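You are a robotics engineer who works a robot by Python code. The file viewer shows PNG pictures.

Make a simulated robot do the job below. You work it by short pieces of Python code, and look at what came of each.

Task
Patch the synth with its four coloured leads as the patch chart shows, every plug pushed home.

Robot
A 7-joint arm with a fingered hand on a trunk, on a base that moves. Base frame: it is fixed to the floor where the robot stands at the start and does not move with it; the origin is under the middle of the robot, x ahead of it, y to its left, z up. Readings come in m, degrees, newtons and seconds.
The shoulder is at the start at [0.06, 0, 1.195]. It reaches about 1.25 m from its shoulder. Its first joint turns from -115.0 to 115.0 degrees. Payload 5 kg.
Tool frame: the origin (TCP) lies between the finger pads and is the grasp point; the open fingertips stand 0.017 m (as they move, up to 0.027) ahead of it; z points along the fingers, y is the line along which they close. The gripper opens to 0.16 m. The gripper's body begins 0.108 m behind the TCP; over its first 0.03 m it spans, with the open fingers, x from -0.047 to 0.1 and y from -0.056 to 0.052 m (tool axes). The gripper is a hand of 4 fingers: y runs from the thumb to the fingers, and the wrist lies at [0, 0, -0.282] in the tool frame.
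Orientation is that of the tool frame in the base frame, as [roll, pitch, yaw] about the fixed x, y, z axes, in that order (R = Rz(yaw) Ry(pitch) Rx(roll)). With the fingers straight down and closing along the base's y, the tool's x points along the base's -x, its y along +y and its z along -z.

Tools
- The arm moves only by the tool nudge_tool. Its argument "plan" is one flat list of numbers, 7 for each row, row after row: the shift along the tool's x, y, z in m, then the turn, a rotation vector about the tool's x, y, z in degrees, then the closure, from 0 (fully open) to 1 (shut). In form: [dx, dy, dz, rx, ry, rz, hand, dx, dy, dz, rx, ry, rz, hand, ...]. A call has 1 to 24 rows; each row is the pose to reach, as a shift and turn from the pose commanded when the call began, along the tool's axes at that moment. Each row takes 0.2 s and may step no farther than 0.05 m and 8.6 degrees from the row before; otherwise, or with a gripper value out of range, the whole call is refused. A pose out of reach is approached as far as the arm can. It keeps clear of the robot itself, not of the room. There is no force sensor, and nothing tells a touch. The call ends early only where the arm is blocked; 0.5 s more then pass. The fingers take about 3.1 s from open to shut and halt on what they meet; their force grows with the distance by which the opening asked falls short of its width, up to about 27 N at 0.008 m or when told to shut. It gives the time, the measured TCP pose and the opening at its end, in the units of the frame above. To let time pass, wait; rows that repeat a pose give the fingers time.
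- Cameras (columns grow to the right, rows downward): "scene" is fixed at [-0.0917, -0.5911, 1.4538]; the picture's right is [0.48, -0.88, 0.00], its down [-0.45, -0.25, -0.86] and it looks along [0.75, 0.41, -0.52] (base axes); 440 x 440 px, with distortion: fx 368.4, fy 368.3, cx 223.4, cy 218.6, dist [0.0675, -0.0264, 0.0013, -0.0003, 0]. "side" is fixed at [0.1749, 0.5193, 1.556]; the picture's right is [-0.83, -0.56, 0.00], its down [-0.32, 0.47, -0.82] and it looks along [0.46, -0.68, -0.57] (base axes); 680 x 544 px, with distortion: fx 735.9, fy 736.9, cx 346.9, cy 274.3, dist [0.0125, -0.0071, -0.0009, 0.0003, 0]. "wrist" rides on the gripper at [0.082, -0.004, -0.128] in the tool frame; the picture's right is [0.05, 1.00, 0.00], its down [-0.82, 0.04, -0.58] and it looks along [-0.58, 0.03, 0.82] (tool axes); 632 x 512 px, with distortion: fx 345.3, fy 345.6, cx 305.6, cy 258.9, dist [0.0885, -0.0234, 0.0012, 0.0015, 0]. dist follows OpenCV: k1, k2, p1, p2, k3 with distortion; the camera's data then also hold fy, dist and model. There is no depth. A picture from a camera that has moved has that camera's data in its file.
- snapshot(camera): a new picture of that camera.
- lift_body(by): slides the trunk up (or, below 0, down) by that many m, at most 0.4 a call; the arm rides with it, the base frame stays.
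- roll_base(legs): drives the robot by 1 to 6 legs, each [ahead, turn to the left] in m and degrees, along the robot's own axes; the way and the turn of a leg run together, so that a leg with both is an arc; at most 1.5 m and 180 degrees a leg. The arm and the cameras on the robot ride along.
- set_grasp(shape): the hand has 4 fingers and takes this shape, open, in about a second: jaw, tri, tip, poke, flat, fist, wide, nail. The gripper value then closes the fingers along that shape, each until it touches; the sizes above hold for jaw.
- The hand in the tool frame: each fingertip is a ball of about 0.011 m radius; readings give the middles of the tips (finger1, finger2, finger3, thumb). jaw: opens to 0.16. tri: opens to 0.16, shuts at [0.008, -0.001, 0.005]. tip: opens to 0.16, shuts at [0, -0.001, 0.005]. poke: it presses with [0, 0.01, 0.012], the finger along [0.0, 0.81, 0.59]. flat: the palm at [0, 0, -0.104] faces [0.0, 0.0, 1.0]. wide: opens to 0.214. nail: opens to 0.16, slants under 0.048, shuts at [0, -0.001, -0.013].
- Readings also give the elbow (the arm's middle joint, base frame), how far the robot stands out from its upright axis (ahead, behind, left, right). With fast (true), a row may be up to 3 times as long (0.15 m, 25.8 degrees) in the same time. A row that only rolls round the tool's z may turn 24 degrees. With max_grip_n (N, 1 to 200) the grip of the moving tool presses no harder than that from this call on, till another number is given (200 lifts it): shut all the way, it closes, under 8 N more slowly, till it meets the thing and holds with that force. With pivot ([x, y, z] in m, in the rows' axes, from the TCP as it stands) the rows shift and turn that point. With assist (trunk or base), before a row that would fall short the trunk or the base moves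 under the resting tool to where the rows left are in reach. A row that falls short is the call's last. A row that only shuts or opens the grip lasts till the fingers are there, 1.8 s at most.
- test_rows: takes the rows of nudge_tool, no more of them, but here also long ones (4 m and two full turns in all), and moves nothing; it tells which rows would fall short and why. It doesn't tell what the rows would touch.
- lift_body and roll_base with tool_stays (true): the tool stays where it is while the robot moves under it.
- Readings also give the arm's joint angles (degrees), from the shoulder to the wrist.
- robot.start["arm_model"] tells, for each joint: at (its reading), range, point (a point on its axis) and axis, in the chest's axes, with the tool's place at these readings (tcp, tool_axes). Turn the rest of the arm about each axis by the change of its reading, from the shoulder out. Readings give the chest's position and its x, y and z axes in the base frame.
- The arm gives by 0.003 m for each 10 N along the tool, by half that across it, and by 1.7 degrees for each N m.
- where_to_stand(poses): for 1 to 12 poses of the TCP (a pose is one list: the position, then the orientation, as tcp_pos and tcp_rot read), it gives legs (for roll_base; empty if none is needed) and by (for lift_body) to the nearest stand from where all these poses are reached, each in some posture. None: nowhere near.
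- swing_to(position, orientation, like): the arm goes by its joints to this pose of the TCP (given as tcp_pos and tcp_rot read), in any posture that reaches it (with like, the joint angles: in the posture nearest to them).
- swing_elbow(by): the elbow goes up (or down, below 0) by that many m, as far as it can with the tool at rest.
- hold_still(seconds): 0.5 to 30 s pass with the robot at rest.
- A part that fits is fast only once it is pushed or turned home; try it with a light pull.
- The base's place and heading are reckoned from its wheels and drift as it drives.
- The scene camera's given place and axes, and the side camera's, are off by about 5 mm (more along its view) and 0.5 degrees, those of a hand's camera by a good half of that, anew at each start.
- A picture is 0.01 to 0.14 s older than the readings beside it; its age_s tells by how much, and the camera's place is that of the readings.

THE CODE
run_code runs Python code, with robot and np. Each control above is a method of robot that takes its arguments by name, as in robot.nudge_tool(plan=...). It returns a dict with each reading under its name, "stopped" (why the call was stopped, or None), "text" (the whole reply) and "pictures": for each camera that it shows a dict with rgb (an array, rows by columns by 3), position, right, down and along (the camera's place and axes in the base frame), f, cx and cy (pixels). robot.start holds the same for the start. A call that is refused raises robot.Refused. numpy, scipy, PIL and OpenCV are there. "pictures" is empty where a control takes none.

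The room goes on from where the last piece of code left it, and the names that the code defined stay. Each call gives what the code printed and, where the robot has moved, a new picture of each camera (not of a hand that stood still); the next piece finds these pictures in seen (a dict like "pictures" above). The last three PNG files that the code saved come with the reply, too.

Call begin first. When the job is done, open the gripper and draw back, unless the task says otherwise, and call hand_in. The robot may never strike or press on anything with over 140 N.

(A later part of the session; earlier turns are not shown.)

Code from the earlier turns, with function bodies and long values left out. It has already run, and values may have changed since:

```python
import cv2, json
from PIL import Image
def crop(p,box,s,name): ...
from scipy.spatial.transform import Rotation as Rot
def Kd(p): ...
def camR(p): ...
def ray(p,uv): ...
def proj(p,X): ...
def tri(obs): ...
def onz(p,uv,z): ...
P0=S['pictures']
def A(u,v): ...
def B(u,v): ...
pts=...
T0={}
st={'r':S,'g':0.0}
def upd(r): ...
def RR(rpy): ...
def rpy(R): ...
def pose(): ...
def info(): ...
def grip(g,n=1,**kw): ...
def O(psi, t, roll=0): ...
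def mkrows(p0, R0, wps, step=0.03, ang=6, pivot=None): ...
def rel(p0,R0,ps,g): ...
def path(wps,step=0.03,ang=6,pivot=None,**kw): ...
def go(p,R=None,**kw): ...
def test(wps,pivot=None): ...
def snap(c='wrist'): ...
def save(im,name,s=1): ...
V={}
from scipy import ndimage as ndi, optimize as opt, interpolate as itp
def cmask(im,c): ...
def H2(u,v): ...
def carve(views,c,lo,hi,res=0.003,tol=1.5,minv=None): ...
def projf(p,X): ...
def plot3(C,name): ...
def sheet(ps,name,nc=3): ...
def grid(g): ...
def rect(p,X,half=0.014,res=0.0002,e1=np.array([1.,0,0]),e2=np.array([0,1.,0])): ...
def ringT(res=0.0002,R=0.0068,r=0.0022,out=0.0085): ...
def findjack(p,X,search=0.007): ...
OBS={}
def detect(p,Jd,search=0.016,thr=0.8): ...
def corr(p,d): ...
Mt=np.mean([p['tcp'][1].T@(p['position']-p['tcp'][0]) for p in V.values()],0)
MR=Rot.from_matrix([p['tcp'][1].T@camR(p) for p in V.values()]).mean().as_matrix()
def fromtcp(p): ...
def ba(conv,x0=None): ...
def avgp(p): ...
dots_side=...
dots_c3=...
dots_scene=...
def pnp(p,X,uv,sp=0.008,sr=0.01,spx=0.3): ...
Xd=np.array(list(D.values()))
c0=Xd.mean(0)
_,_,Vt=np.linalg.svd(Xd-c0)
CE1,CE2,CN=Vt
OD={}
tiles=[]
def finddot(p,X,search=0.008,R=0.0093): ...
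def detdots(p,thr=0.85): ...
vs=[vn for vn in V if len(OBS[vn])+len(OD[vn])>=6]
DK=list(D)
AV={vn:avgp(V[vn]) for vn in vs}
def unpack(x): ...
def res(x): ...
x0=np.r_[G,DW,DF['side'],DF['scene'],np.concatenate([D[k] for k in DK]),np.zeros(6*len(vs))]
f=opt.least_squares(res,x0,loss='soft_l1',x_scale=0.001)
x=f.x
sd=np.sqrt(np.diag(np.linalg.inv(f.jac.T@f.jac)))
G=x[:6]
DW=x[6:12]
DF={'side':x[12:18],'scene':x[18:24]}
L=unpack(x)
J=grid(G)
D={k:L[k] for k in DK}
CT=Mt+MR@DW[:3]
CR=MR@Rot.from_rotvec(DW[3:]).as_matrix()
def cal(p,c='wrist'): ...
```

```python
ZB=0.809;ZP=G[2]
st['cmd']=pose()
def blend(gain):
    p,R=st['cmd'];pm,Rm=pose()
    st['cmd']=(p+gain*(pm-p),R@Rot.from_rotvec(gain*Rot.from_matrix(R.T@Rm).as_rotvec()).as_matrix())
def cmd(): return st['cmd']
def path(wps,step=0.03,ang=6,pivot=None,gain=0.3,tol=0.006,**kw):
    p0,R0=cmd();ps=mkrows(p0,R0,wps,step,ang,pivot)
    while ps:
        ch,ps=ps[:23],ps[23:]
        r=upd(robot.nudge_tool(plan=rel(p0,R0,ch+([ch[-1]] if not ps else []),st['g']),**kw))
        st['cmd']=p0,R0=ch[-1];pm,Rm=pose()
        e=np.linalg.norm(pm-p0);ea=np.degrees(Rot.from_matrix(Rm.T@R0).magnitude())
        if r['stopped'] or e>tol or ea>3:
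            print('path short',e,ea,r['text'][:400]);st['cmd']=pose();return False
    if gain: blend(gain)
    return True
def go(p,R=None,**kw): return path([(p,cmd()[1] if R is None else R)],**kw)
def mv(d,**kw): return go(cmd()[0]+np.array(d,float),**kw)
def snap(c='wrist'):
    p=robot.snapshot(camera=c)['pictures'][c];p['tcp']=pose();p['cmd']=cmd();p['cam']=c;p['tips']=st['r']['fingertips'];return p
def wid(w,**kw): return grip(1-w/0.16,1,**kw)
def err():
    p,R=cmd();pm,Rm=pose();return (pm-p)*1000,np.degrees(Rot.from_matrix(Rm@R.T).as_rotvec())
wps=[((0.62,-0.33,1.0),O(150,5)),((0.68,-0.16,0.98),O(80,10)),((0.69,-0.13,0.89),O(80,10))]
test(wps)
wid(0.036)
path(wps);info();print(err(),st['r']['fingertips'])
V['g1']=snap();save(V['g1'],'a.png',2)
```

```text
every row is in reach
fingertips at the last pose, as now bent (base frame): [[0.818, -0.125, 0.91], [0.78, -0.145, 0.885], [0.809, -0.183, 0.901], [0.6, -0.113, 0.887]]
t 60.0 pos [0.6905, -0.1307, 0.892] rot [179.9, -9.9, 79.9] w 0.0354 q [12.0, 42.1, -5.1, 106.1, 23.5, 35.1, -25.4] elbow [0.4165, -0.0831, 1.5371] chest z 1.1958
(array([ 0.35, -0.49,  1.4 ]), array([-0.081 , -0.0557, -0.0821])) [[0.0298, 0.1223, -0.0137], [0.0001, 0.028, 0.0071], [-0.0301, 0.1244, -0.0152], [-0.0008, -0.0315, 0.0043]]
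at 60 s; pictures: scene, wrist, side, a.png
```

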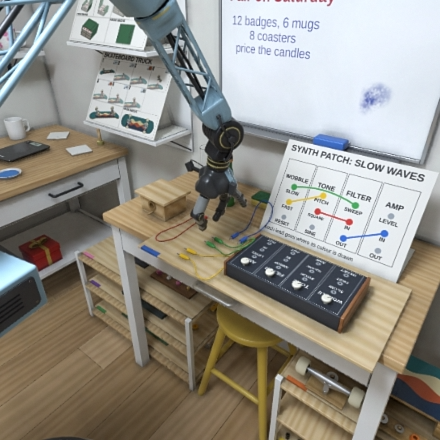

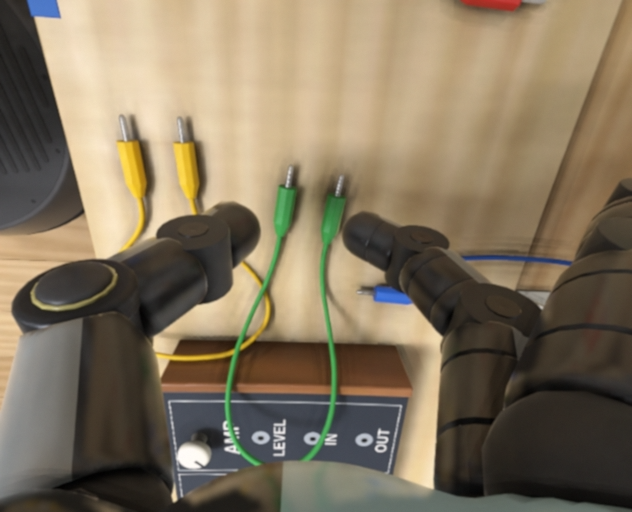

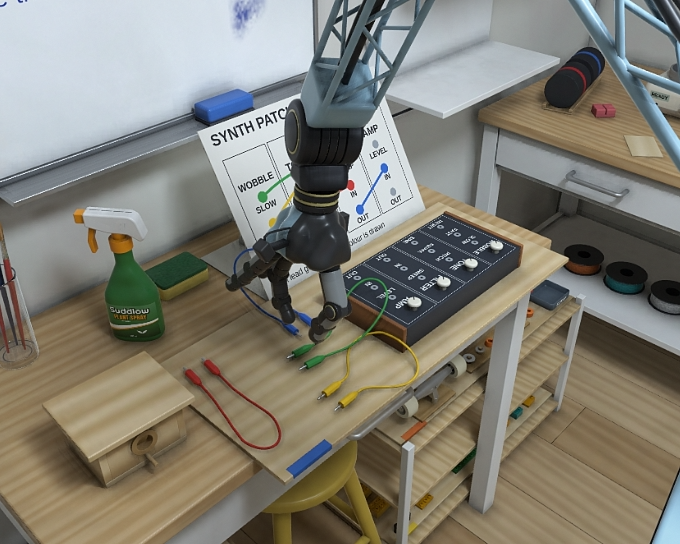

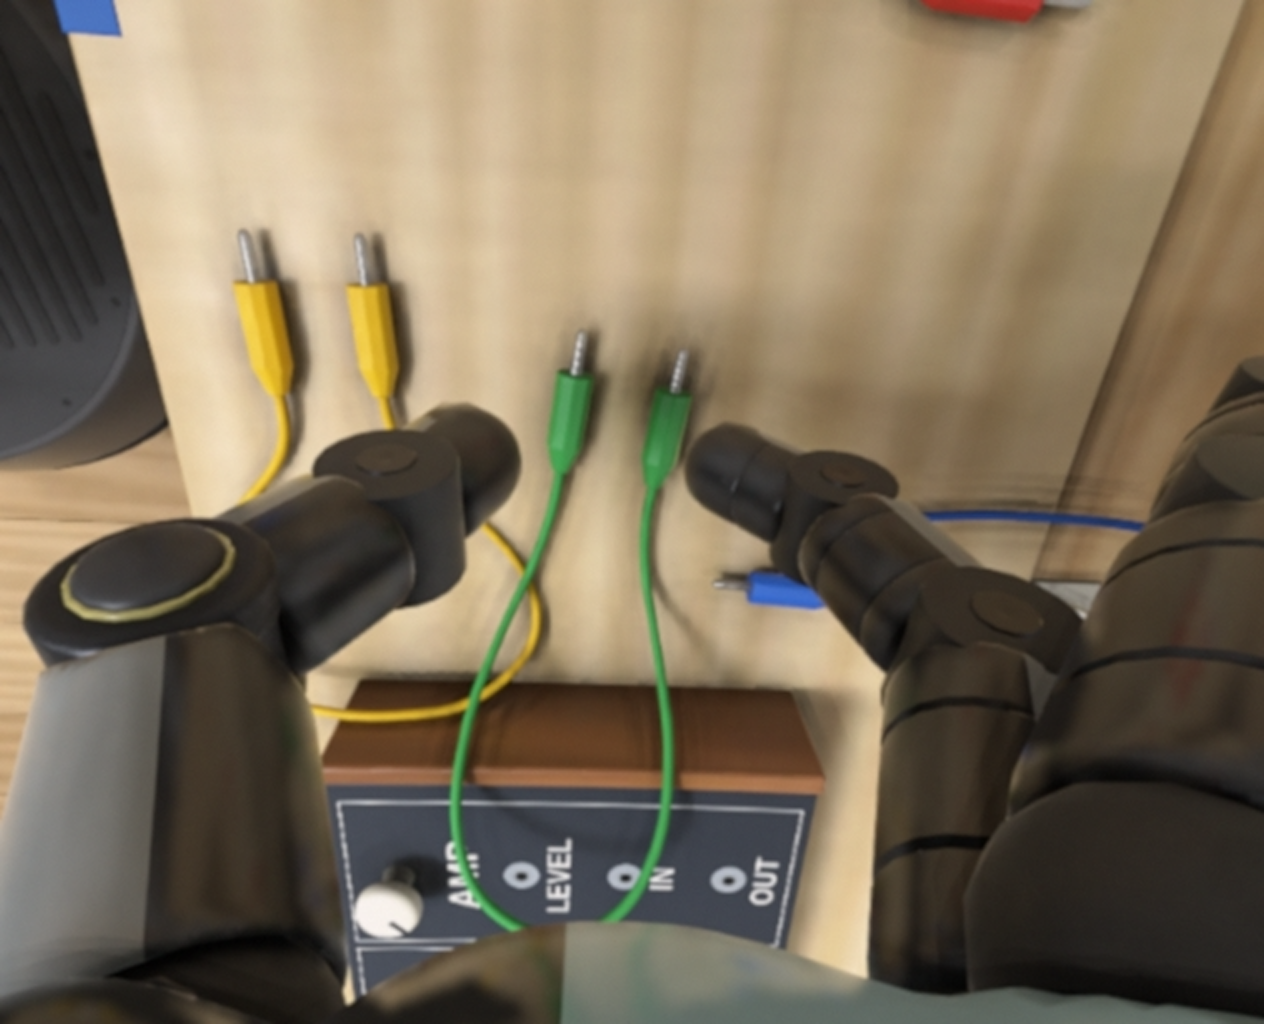

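```python
def topview(p,c,z,half=0.07,res=0.00015,name='a.png',tick=0.01):
    # image up = +x, left = +y
    im,a=rect(p,np.array([c[0],c[1],z]),half,res,np.array([-1.,0,0]),np.array([0,-1.,0]));im=im.copy();n=len(a)//2
    for v in np.arange(np.ceil((c[0]-half)/tick)*tick,c[0]+half,tick):
        i=int(round(n-(v-c[0])/res));cv2.line(im,(0,i),(12,i),(255,0,255),1);cv2.putText(im,'%.3f'%v,(14,i+4),0,0.4,(255,0,255),1)
    for v in np.arange(np.ceil((c[1]-half)/tick)*tick,c[1]+half,tick):
        j=int(round(n-(v-c[1])/res));cv2.line(im,(j,0),(j,12),(255,0,255),1);cv2.putText(im,'%.3f'%v,(j-22,24),0,0.4,(255,0,255),1)
    if name: Image.fromarray(im).save(name)
    return im
topview(cal(V['g1']),(0.65,-0.125),ZB+0.006,0.08,0.000125)
crop(V['g1'],(100,100,380,260),6,'b.png')
q=cal(V['g1']);tp,tR=V['g1']['tcp']
def toolray(uv):
    K,d=Kd(V['g1']);n=cv2.undistortPoints(np.array(uv,float).reshape(1,1,2),K,d).ravel();v=CR@np.array([n[0],n[1],1]);return CT,v/np.linalg.norm(v)
def ontool(uv,ax,val):
    o,v=toolray(uv);return o+v*(val-o[ax])/v[ax]
for n,uv in dict(th_d=(387,458),th_m=(148,568),f_d=(842,468),f_m=(1006,610)).items(): print(n,ontool(H2(*uv),0,0.013))
```

```text
th_d [ 0.013 -0.04  -0.018]
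th_m [ 0.013  -0.064  -0.0511]
f_d [ 0.013   0.0456 -0.0141]
f_m [ 0.013   0.0583 -0.0529]
at 60 s; pictures: a.png, b.png
```

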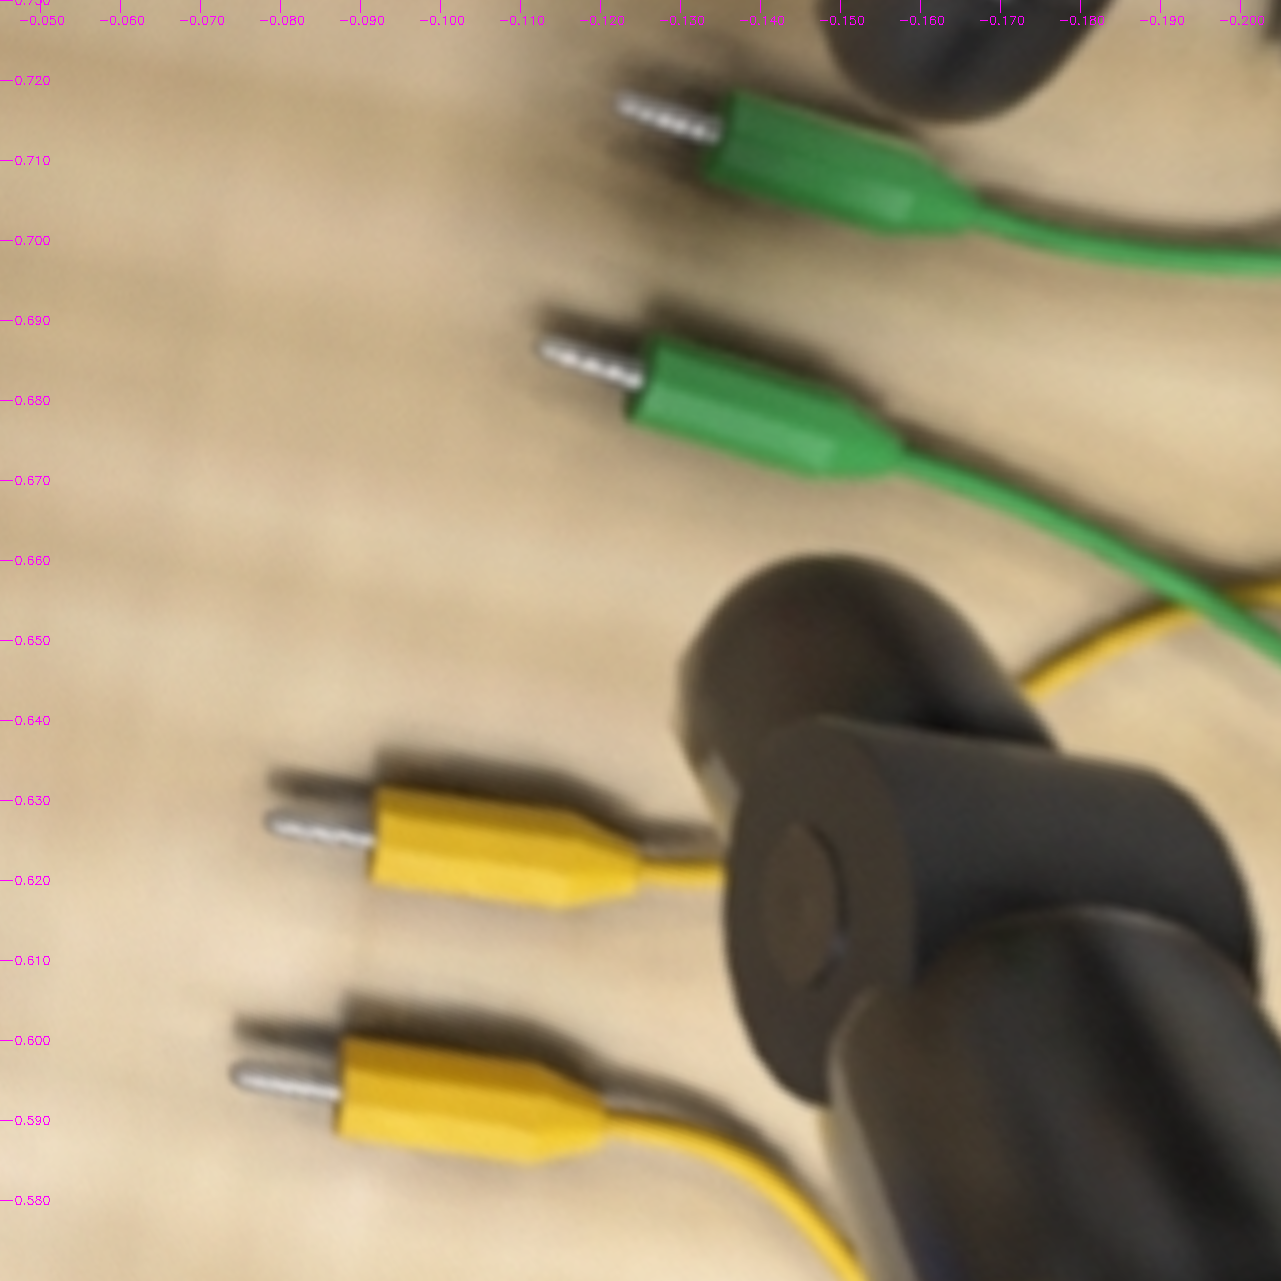

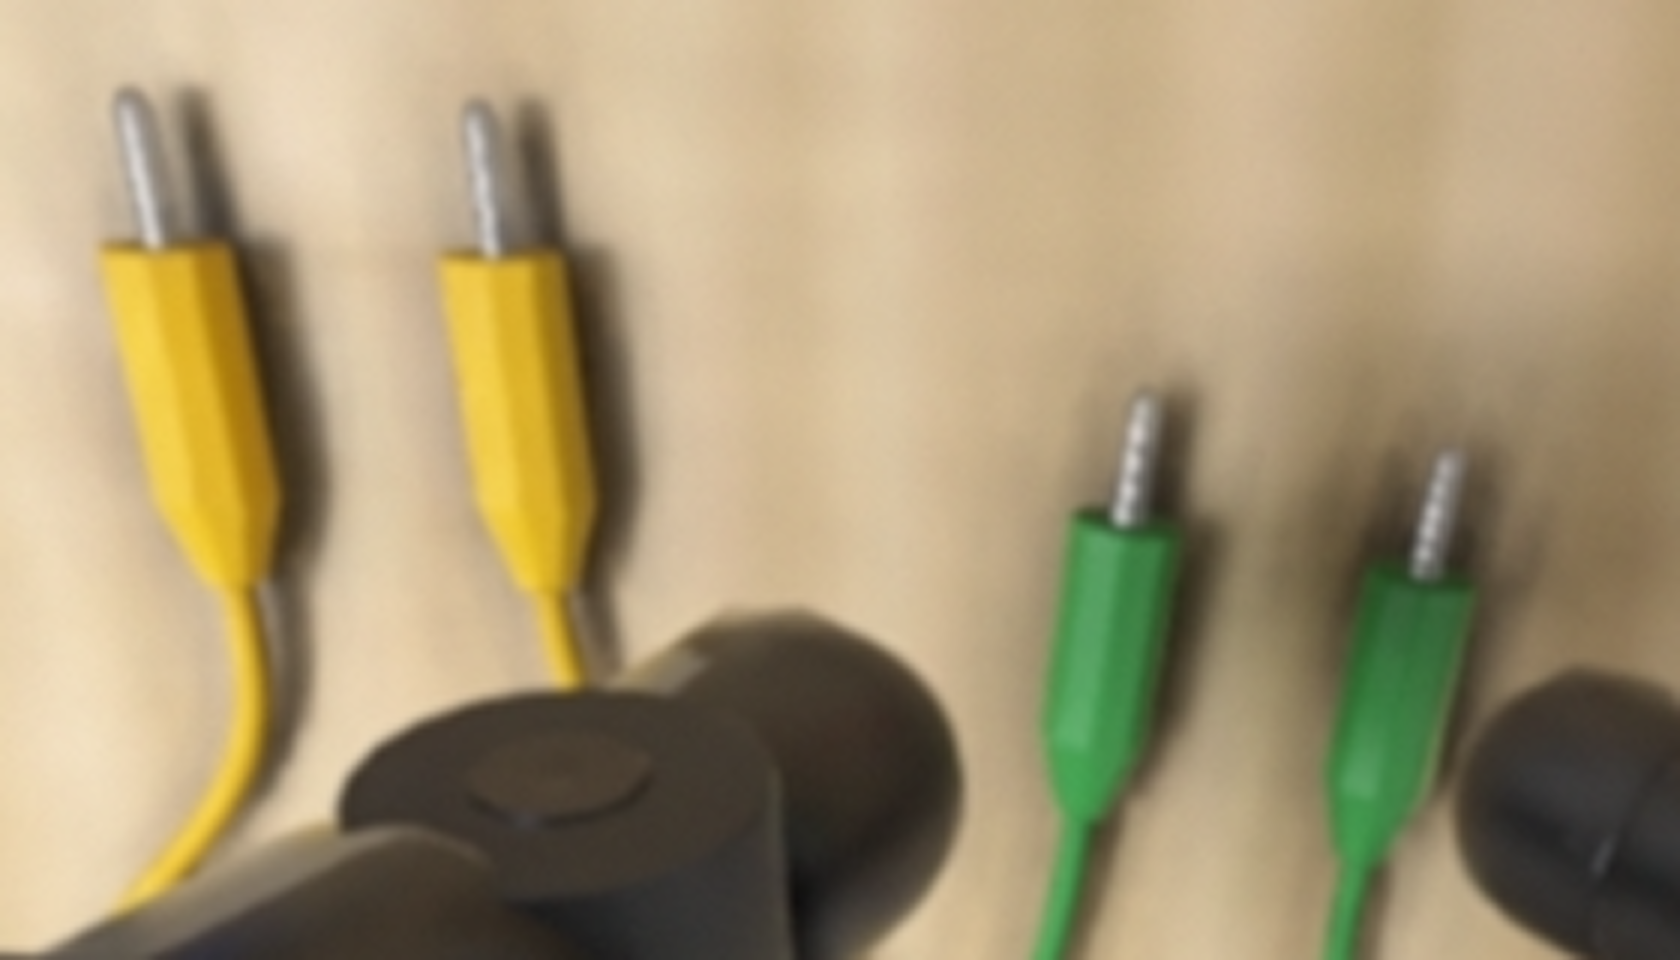

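```python
PL=dict(pin=0.014,body=0.024,cone=0.010,r=0.0058,rc=0.0023,rp=0.00175)
def chroma(im,c):
    f=im.astype(np.float32);R_,G_,B_=f[...,0],f[...,1],f[...,2]
    if c=='red': s=R_-G_-0.6*np.maximum(G_-B_,0)
    if c=='green': s=G_-R_
    if c=='blue': s=B_-R_
    if c=='yellow': s=G_-B_-0.0*(R_-G_)
    return s
def perp(a):
    u=np.cross(a,[0.13,0.21,0.97]) if abs(a[2])<0.9 else np.cross(a,[1.,0,0]);u/=np.linalg.norm(u);return u,np.cross(a,u)
def plugpts(F,a,n=24):
    u,v=perp(a);th=np.arange(n)*2*np.pi/n;c=np.cos(th)[:,None]*u+np.sin(th)[:,None]*v
    return np.vstack([F+PL['r']*c,F-a*PL['body']+PL['r']*c,F-a*(PL['body']+PL['cone'])+PL['rc']*c])
def outline(p,F,a):
    # silhouette samples: 2D points, outward normals and a tag
    o=np.array(p['position']);view=F-a*0.012-o;view/=np.linalg.norm(view);s=np.cross(a,view);s/=np.linalg.norm(s);w=np.cross(a,s)
    if w@view>0: w=-w   # toward the camera
    P=[];Q=[];tag=[]
    for sg in(1,-1):
        for l in np.linspace(0.0015,0.0225,12): P.append(F-a*l+sg*s*PL['r']);Q.append(sg*s);tag.append(l)
        for l in np.linspace(0.0255,0.033,5):
            r=PL['r']+(PL['rc']-PL['r'])*(l-0.024)/0.01;P.append(F-a*l+sg*s*r);Q.append(sg*s-a*0.35);tag.append(l)
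    side=w if view@a>0 else -w
    for t in np.radians([-55,-45,-35,-27,27,35,45,55] if view@a<=0.0 else [-55,-42,-30,-15,0,15,30,42,55]):
        d=np.cos(t)*side+np.sin(t)*s;P.append(F+d*PL['r']);Q.append(a+np.sin(t)*s*abs(view@a));tag.append(0)
    P=np.array(P);uv=projf(p,P);n=projf(p,P+np.array(Q)*1e-4)-uv;n/=np.linalg.norm(n,axis=1)[:,None]
    return uv,n,np.array(tag)
def edges(p,F,a,c,rng):
    S_=p.setdefault('_ch',{}).get(c)
    if S_ is None: S_=p['_ch'][c]=cv2.GaussianBlur(chroma(p['rgb'],c),(0,0),0.5)
    uv,n,tag=outline(p,F,a);ts=np.arange(-rng-1,rng+1.01,0.25);g=uv[:,None]+ts[None,:,None]*n[:,None]
    v=ndi.map_coordinates(S_,[g[...,1],g[...,0]],order=3,mode='nearest',prefilter=False)
    d=(v[:,:-8]-v[:,8:]);tt=ts[4:-4];k=d.argmax(1);i=np.arange(len(k));ok=(k>0)&(k<d.shape[1]-1)&(d[i,k]>14);k=np.clip(k,1,d.shape[1]-2)
    den=d[i,k-1]-2*d[i,k]+d[i,k+1];t=tt[k]+0.25*np.where(den<0,(d[i,k-1]-d[i,k+1])/(2*np.minimum(den,-1e-6)),0)
    return uv+t[:,None]*n,n,ok
def fitplug(views,F,a,c,prior=None,its=(4,3,2,1.5,1.5),verbose=True,sp=0.006,sa=0.3):
    F=np.array(F,float);a=np.array(a,float);a/=np.linalg.norm(a);F0,a0=F.copy(),a.copy()
    for rng in its:
        E=[edges(p,F,a,c,rng if p['rgb'].shape[1]==632 else min(rng,2)) for p in views];u,v=perp(a)
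        def un(x):
            b=a+x[3]*u+x[4]*v;return F+x[:3],b/np.linalg.norm(b)
        def res(x):
            F2,b=un(x);r=[(F2-F0)/sp,(b-a0)/sa]
            for p,(e,n,ok) in zip(views,E):
                uv,_,tg=outline(p,F2,b)
                if len(uv)==len(e): r.append(((uv-e)*n).sum(1)*ok/0.4)
                else: r.append(np.zeros(len(e)))
            if prior: r.append(np.atleast_1d(prior(F2,b)))
            return np.concatenate(r)
        f=opt.least_squares(res,np.zeros(5),loss='cauchy',x_scale=[1e-3]*3+[0.03]*2);F,a=un(f.x)
    sd=np.sqrt(np.diag(np.linalg.inv(f.jac.T@f.jac)))
    if verbose: print(c,'F',F,'a',a,'psi %.1f el %.1f'%(np.degrees(np.arctan2(a[1],a[0])),np.degrees(np.arcsin(a[2]))),'med',round(float(np.median(abs(f.fun[f.fun!=0]))*0.4),2),'n',[int(e[2].sum()) for e in E],'sd',np.round(sd[:3]*1000,2),np.round(np.degrees(sd[3:]),1))
    return F,a
def overlay(p,F,a,size=420,span=0.075,extra=(),draw=True):
    c=projf(p,F-a*0.008)[0];dist=np.linalg.norm(F-p['position']);s=size/(span/dist*p['f'])
    M=np.array([[s,0,size/2-s*c[0]],[0,s,size/2-s*c[1]]]);im=cv2.warpAffine(p['rgb'],M,(size,size),flags=cv2.INTER_CUBIC)
    T=lambda X:(projf(p,X)*s+M[:,2])
    if draw:
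        h=cv2.convexHull((T(plugpts(F,a))*16).astype(np.int32));cv2.polylines(im,[h],True,(255,0,255),1,cv2.LINE_AA,4)
        u,v=perp(a);th=np.arange(16)*np.pi/8;cc=np.cos(th)[:,None]*u+np.sin(th)[:,None]*v;rp=PL['rp']
        pp=np.vstack([F+rp*cc]+[F+a*(PL['pin']-rp+rp*np.sin(e))+rp*np.cos(e)*cc for e in(0,.5,1,1.57)])
        cv2.polylines(im,[cv2.convexHull((T(pp)*16).astype(np.int32))],True,(0,255,255),1,cv2.LINE_AA,4)
    for X in extra:
        x,y=T(X)[0];cv2.drawMarker(im,(int(round(x)),int(round(y))),(255,128,0),cv2.MARKER_CROSS,9,1)
    return im
def hd(psi,el=0): return np.array([np.cos(np.radians(psi))*np.cos(np.radians(el)),np.sin(np.radians(psi))*np.cos(np.radians(el)),np.sin(np.radians(el))])
def reg(p,verbose=False,sp=0.0006,sr=0.002):
    q=cal(p);o={**detect(q,J,0.005),**detdots(q)}
    if len(o)>=2:
        d,e=pnp(q,[L[k] for k in o],list(o.values()),sp,sr,0.15);q=corr(q,d)
        if verbose: print('reg',len(o),d*1000,round(e,2))
    return q
W=[reg(V[k],True) for k in('v1','v2','v3','g1')]+[cal(P0['side'],'side')]
PG={};ims=[]
for k,psi in dict(green1=73,green2=73,yel1=83,yel2=83,red1=-13,red2=-13,blue1=168,blue2=168).items():
    c={'g':'green','y':'yellow','r':'red','b':'blue'}[k[0]];X=T0[k].copy();X[2]=0.815
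    PG[k]=fitplug(W,X+hd(psi)*0.014,hd(psi),c)
    if k in('green2','yel1','blue1'): ims+=[overlay(p,*PG[k],size=340) for p in W]
sheet(ims,'a.png',5)
```

```text
reg 7 [ 0.259  -0.2259  0.2541  0.6085  1.9595  1.5168] 0.04
reg 9 [-0.0602 -0.1252 -0.0037  1.7066 -0.0644  0.15  ] 0.04
reg 3 [ 0.0483 -0.6382 -0.0961  1.3492  0.1584 -0.0364] 0.05
green F [ 0.7135 -0.1333  0.8155] a [0.2958 0.9547 0.0329] psi 72.8 el 1.9 med 0.32 n [43, 43, 0, 34, 34] sd [0.14 0.13 0.47] [0.5 1.2]
green F [ 0.6832 -0.1236  0.8154] a [0.3002 0.9535 0.0255] psi 72.5 el 1.5 med 0.3 n [43, 43, 0, 34, 34] sd [0.15 0.14 0.38] [0.4 1. ]
yellow F [ 0.6258 -0.0902  0.8142] a [ 0.1305  0.9913 -0.0156] psi 82.5 el -0.9 med 0.29 n [43, 43, 43, 34, 34] sd [0.1  0.11 0.25] [0.3 0.8]
yellow F [ 0.5941 -0.086   0.8142] a [ 0.1283  0.9917 -0.0075] psi 82.6 el -0.4 med 0.28 n [26, 43, 43, 34, 34] sd [0.1  0.13 0.23] [0.3 0.7]
red F [ 0.8178 -0.0152  0.8144] a [ 0.9661 -0.2547 -0.0431] psi -14.8 el -2.5 med 0.3 n [43, 43, 0, 0, 43] sd [0.26 0.18 0.3 ] [0.7 0.8]
red F [ 0.8097 -0.0462  0.8144] a [ 0.9674 -0.2487 -0.0483] psi -14.4 el -2.8 med 0.32 n [43, 43, 0, 19, 43] sd [0.19 0.11 0.38] [0.6 0.9]
blue F [ 0.7436 -0.1775  0.8159] a [-0.9691  0.2451  0.0266] psi 165.8 el 1.5 med 0.3 n [42, 42, 42, 0, 42] sd [0.18 0.13 0.36] [0.5 0.9]
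blue F [ 0.7356 -0.2096  0.8154] a [-0.9703  0.2409  0.0235] psi 166.1 el 1.3 med 0.32 n [42, 42, 42, 28, 42] sd [0.12 0.15 0.31] [0.4 0.8]
at 60 s; pictures: a.png
```

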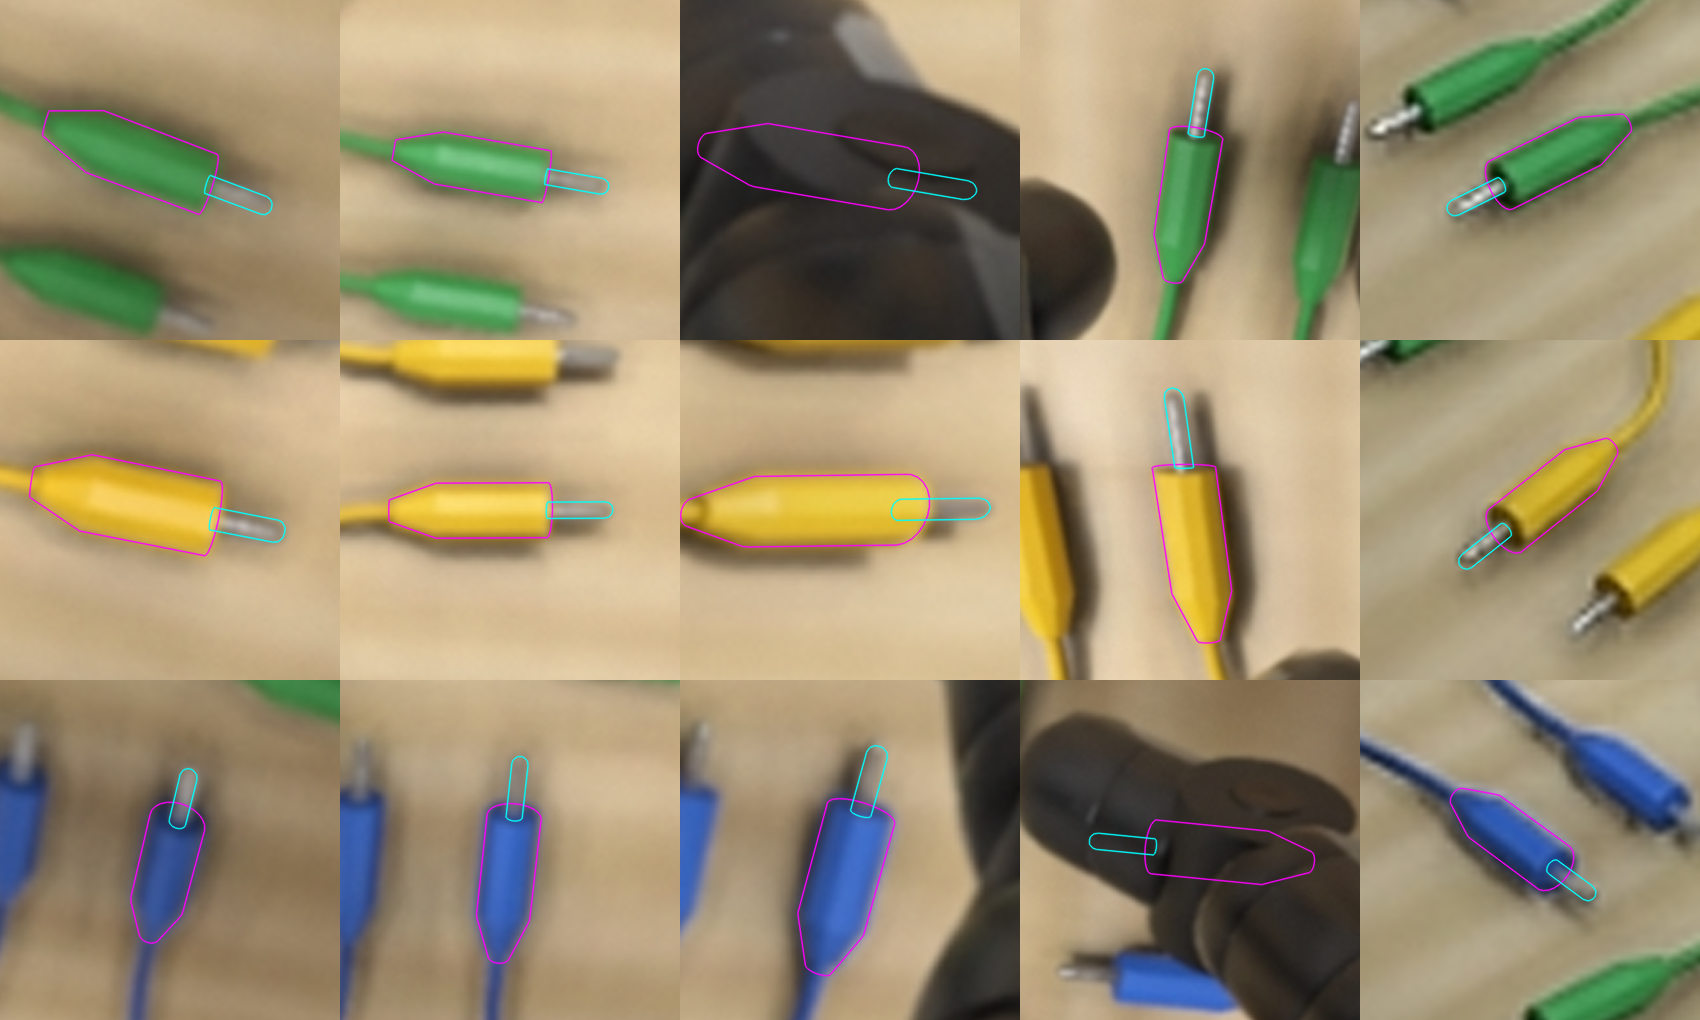

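```python
PC=np.array([0,-0.001,0.005])
def tcp_for(P,R): return np.array(P)-R@PC
F,a=PG['green2'];R=O(72.5,25,2.5);print(R)
def tipz(p,R,w=0.011): 
    T=np.array([[0.03,0.124,-0.014],[0,0.0105+w/2,0.0062],[-0.03,0.124,-0.014],[0,-0.0128-w/2,0.0038]]);return p+T@R.T
print(tipz(np.zeros(3),O(72.5,25,2.5))[:,2],tipz(np.zeros(3),O(72.5,25,-2.5))[:,2])
```

```text
[[ 0.2901  0.9528  0.0894]
 [ 0.8588 -0.3004  0.4149]
 [ 0.4222 -0.0436 -0.9054]]
[ 0.0199 -0.0063 -0.0054 -0.0026] [ 0.0308 -0.0049  0.0054 -0.0042]
at 60 s; pictures: none, as the robot has not moved
```

```python
R=O(72.5,25,-1.8);P=F-a*0.016;P[2]=ZB+0.0115
wid(0.021)
Pg=P-R[:,1]*0.005;Pg[2]=P[2]
go(tcp_for(Pg+[0,0,0.05],R),R);go(tcp_for(Pg+[0,0,0.015],R),R,step=0.015);info();print(err(),st['r']['fingertips'])
w=snap();q=reg(w,True)
F2,a2=fitplug([q],F,a,'green',prior=lambda F,a:[(F[2]-0.8148)/0.0003,a[2]/0.01])
save(overlay(q,F2,a2,800,0.14),'a.png')
```

```text
t 63.7 pos [0.6738, -0.1394, 0.8396] rot [178.0, -24.8, 73.4] w 0.0211 q [30.8, 48.1, 9.1, 108.5, 37.5, 30.7, -41.1] elbow [0.408, -0.1976, 1.4949] chest z 1.1958
(array([ 0.0253,  0.1781, -0.3225]), array([-0.1279,  0.0289,  0.0384])) [[0.0299, 0.1248, -0.0153], [0.0, 0.0208, 0.0066], [-0.0296, 0.1252, -0.0157], [-0.0004, -0.0231, 0.0038]]
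green F [ 0.6829 -0.124   0.8128] a [0.2954 0.9554 0.0009] psi 72.8 el 0.1 med 0.18 n [42] sd [0.13 0.1  1.21] [0.4 0.6]
at 64 s; pictures: scene, wrist, side, a.png
```

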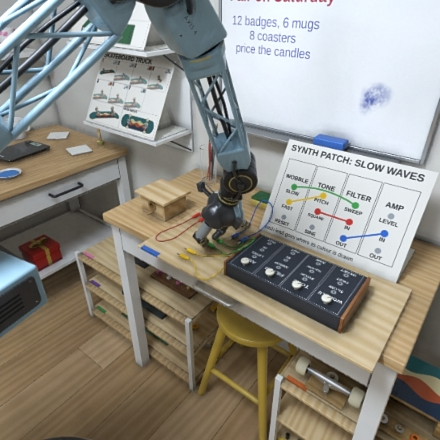

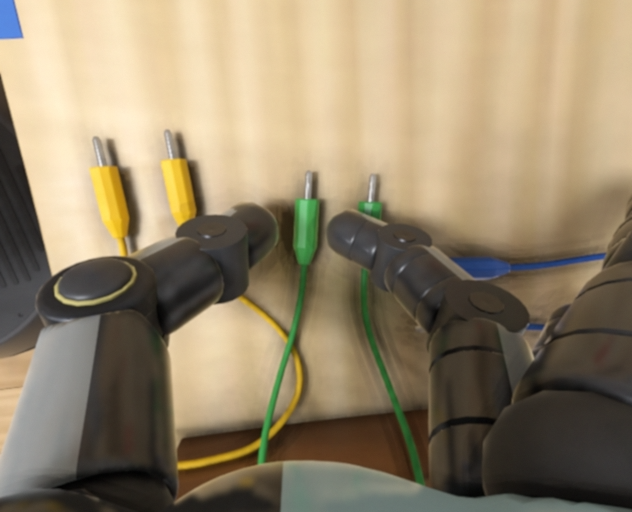

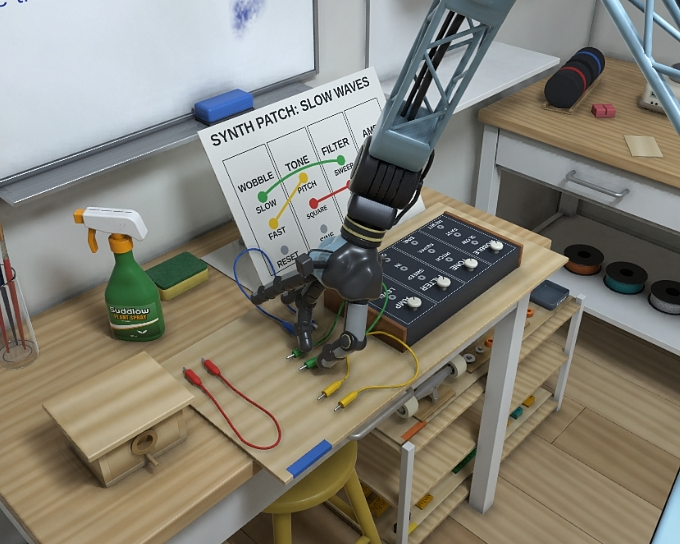

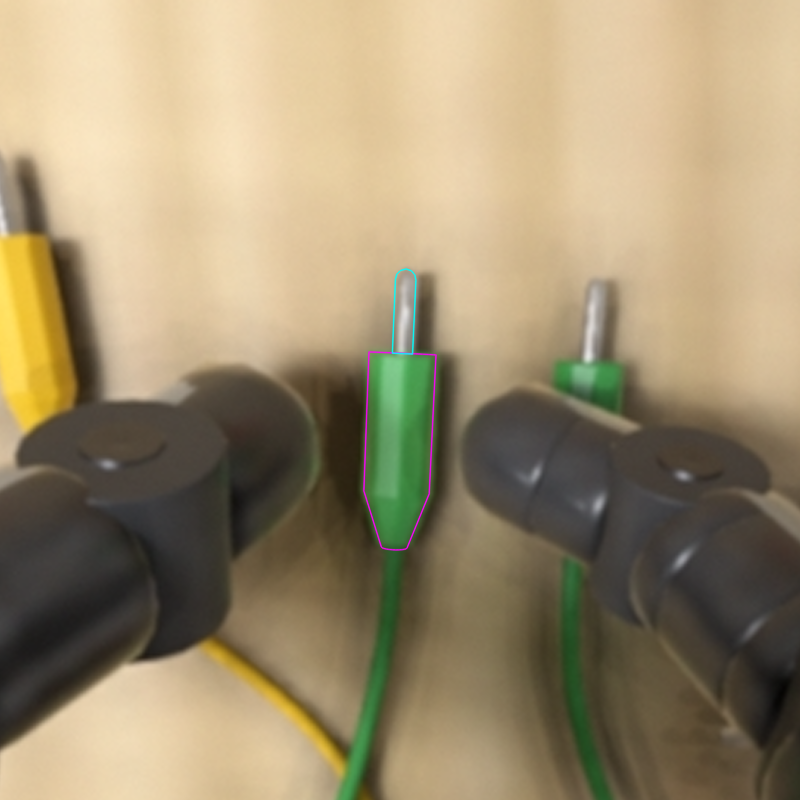

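```python
go(tcp_for(Pg,R),R,step=0.005,gain=0);print(err());w0=snap()
r=grip(1.0,3,max_grip_n=10);print(r['gripper_width'],r['fingertips'],err());w1=snap()
mv([0,0,0.015],step=0.005,gain=0);print(st['r']['gripper_width'],st['r']['fingertips'],err());w2=snap()
def zoomtool(p,box=(200,130,410,320),s=3):
    x0,y0,x1,y1=box;return cv2.resize(np.ascontiguousarray(p['rgb'][y0:y1,x0:x1]),None,fx=s,fy=s,interpolation=cv2.INTER_CUBIC)
sheet([zoomtool(x) for x in(w0,w1,w2)],'a.png')
```

```text
(array([ 0.8361, -0.5455,  4.3393]), array([-0.052 ,  0.4759,  0.0654]))
0.0005 [[0.0302, 0.1154, -0.0062], [0.0005, 0.006, 0.006], [-0.0297, 0.1123, -0.0036], [-0.0003, -0.0161, 0.0042]] (array([-0.5639, -0.1455,  4.0393]), array([0.0868, 0.2445, 0.1817]))
0.0 [[0.0297, 0.1115, -0.0045], [-0.0006, 0.0039, 0.0041], [-0.0295, 0.1079, -0.0022], [0.0002, -0.0118, 0.0029]] (array([ 2.0361, -1.7455, -0.9607]), array([-0.1128, -0.0742,  0.0127]))
at 68 s; pictures: scene, wrist, side, a.png
```

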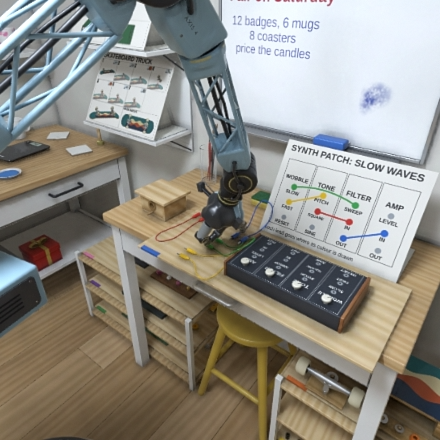

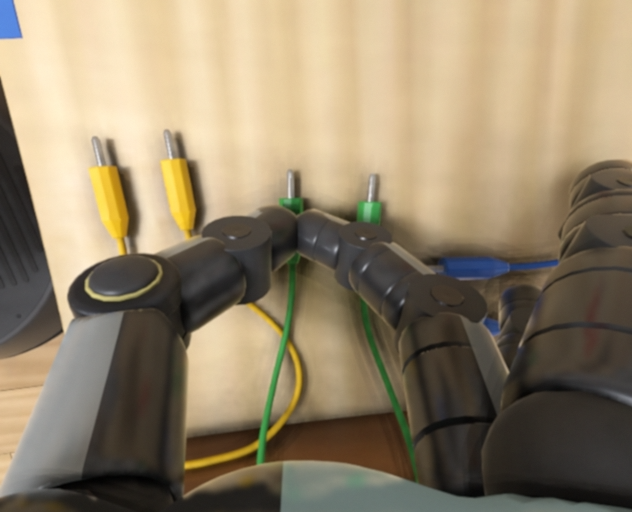

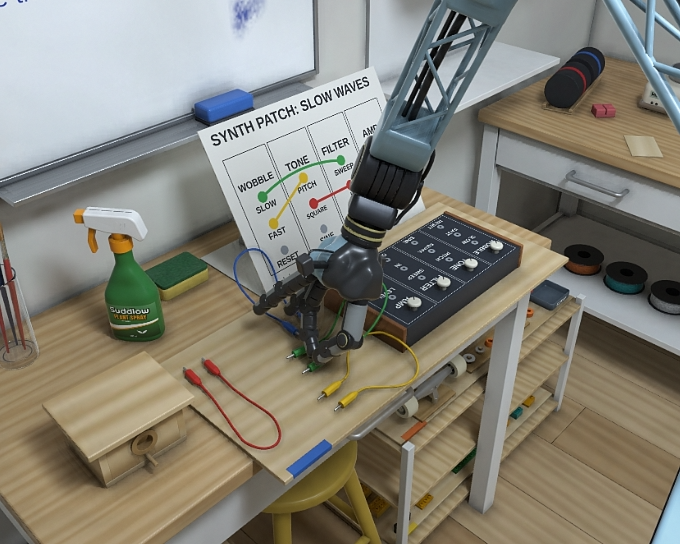

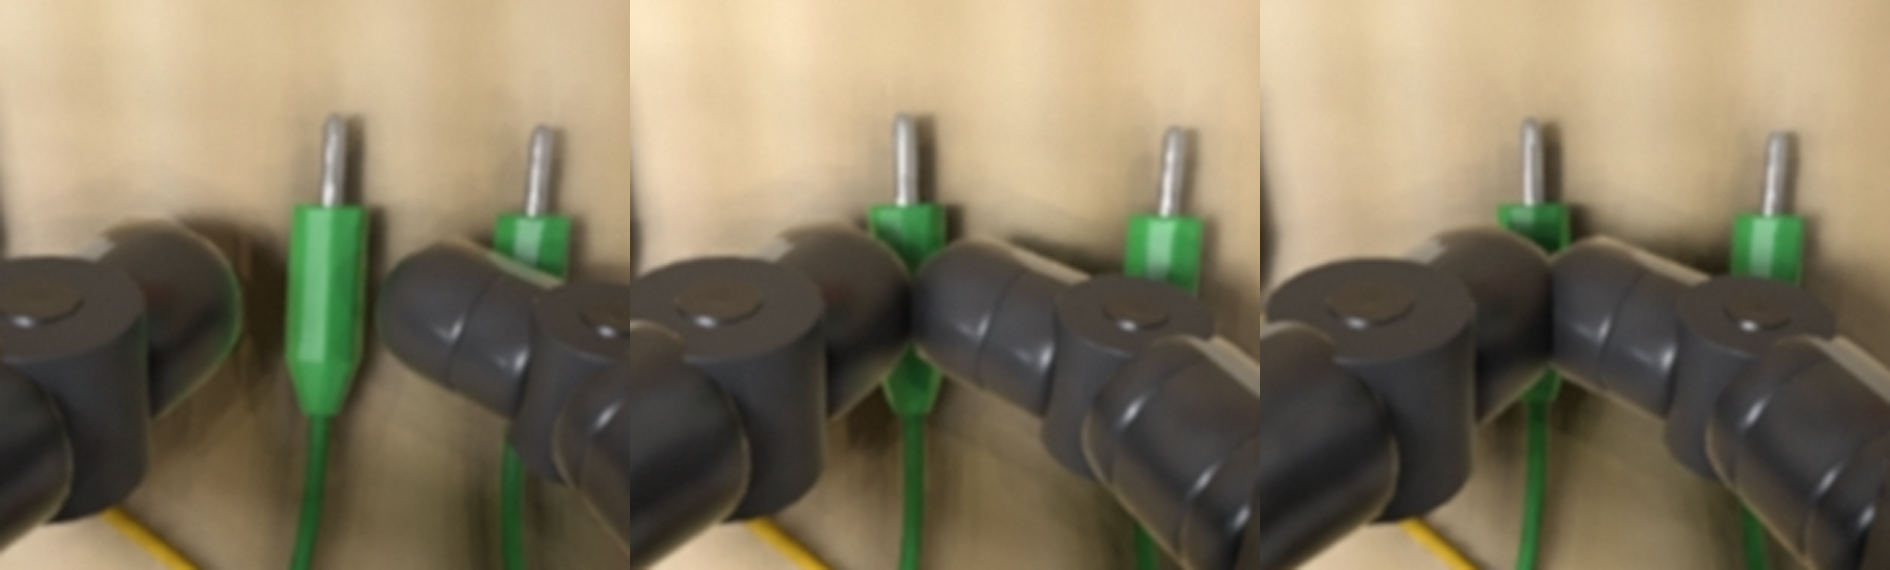

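```python
def toolcam(p):
    q=dict(p);q['position']=CT;q['right'],q['down'],q['along']=CR.T;return q
def drawtips(p,s=3,r=0.011):
    im=cv2.resize(p['rgb'],None,fx=s,fy=s,interpolation=cv2.INTER_CUBIC);q=toolcam(p)
    for t in p['tips']:
        t=np.array(t);v=t-CT;v/=np.linalg.norm(v);u,w_=perp(v);th=np.arange(32)*np.pi/16
        uv=(projf(q,t+r*(np.cos(th)[:,None]*u+np.sin(th)[:,None]*w_))+.5)*s-.5
        cv2.polylines(im,[(uv*16).astype(np.int32)],True,(255,0,255),1,cv2.LINE_AA,4)
    return im
print(w0['tips'],w0['tcp'][0],w0['cmd'][0])
save(drawtips(w0)[300:1200,200:],'a.png');save(drawtips(w1)[300:1200,200:],'b.png')
for ww in(w,w0,w1,w2):
    print(ww['tcp'][0]+np.array(ww['tips'])@ww['tcp'][1].T)
    fitplug([cal(ww)],*PG['yel2'],'yellow',prior=lambda F,a:[(F[2]-0.8145)/0.00003,a[2]/0.001])
```

```text
[[0.0299, 0.1248, -0.0153], [0.0, 0.0208, 0.0066], [-0.0296, 0.1252, -0.0157], [0.0001, -0.0216, 0.0044]] [ 0.6746 -0.1402  0.8294] [ 0.6738 -0.1397  0.8251]
[[ 0.7982 -0.1568  0.87  ]
 [ 0.6946 -0.143   0.8343]
 [ 0.7831 -0.2088  0.8454]
 [ 0.6523 -0.1313  0.8353]]
yellow F [ 0.5941 -0.0865  0.8145] a [0.1258 0.9921 0.0001] psi 82.8 el 0.0 med 0.24 n [42] sd [0.14 0.06 0.03] [0.4 0.1]
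[[ 0.7992 -0.1576  0.8588]
 [ 0.6954 -0.1438  0.8239]
 [ 0.784  -0.2096  0.8342]
 [ 0.6547 -0.1319  0.8249]]
yellow F [ 0.5937 -0.0871  0.8145] a [0.1262 0.992  0.0001] psi 82.7 el 0.0 med 0.24 n [42] sd [0.16 0.07 0.03] [0.4 0.1]
[[ 0.7902 -0.1504  0.8506]
 [ 0.68   -0.1388  0.824 ]
 [ 0.7721 -0.2004  0.8228]
 [ 0.6584 -0.1336  0.8247]]
yellow F [ 0.5923 -0.0864  0.8114] a [ 0.1304  0.9915 -0.    ] psi 82.5 el -0.0 med 0.18 n [43] sd [0.45 0.2  0.93] [0.3 0.1]
[[ 0.7891 -0.1508  0.8594]
 [ 0.68   -0.1415  0.8353]
 [ 0.7707 -0.2003  0.8323]
 [ 0.6651 -0.1365  0.8362]]
yellow F [ 0.5954 -0.0877  0.8145] a [0.1229 0.9924 0.0001] psi 82.9 el 0.0 med 0.25 n [42] sd [0.15 0.06 0.03] [0.4 0.1]
at 68 s; pictures: a.png, b.png
```

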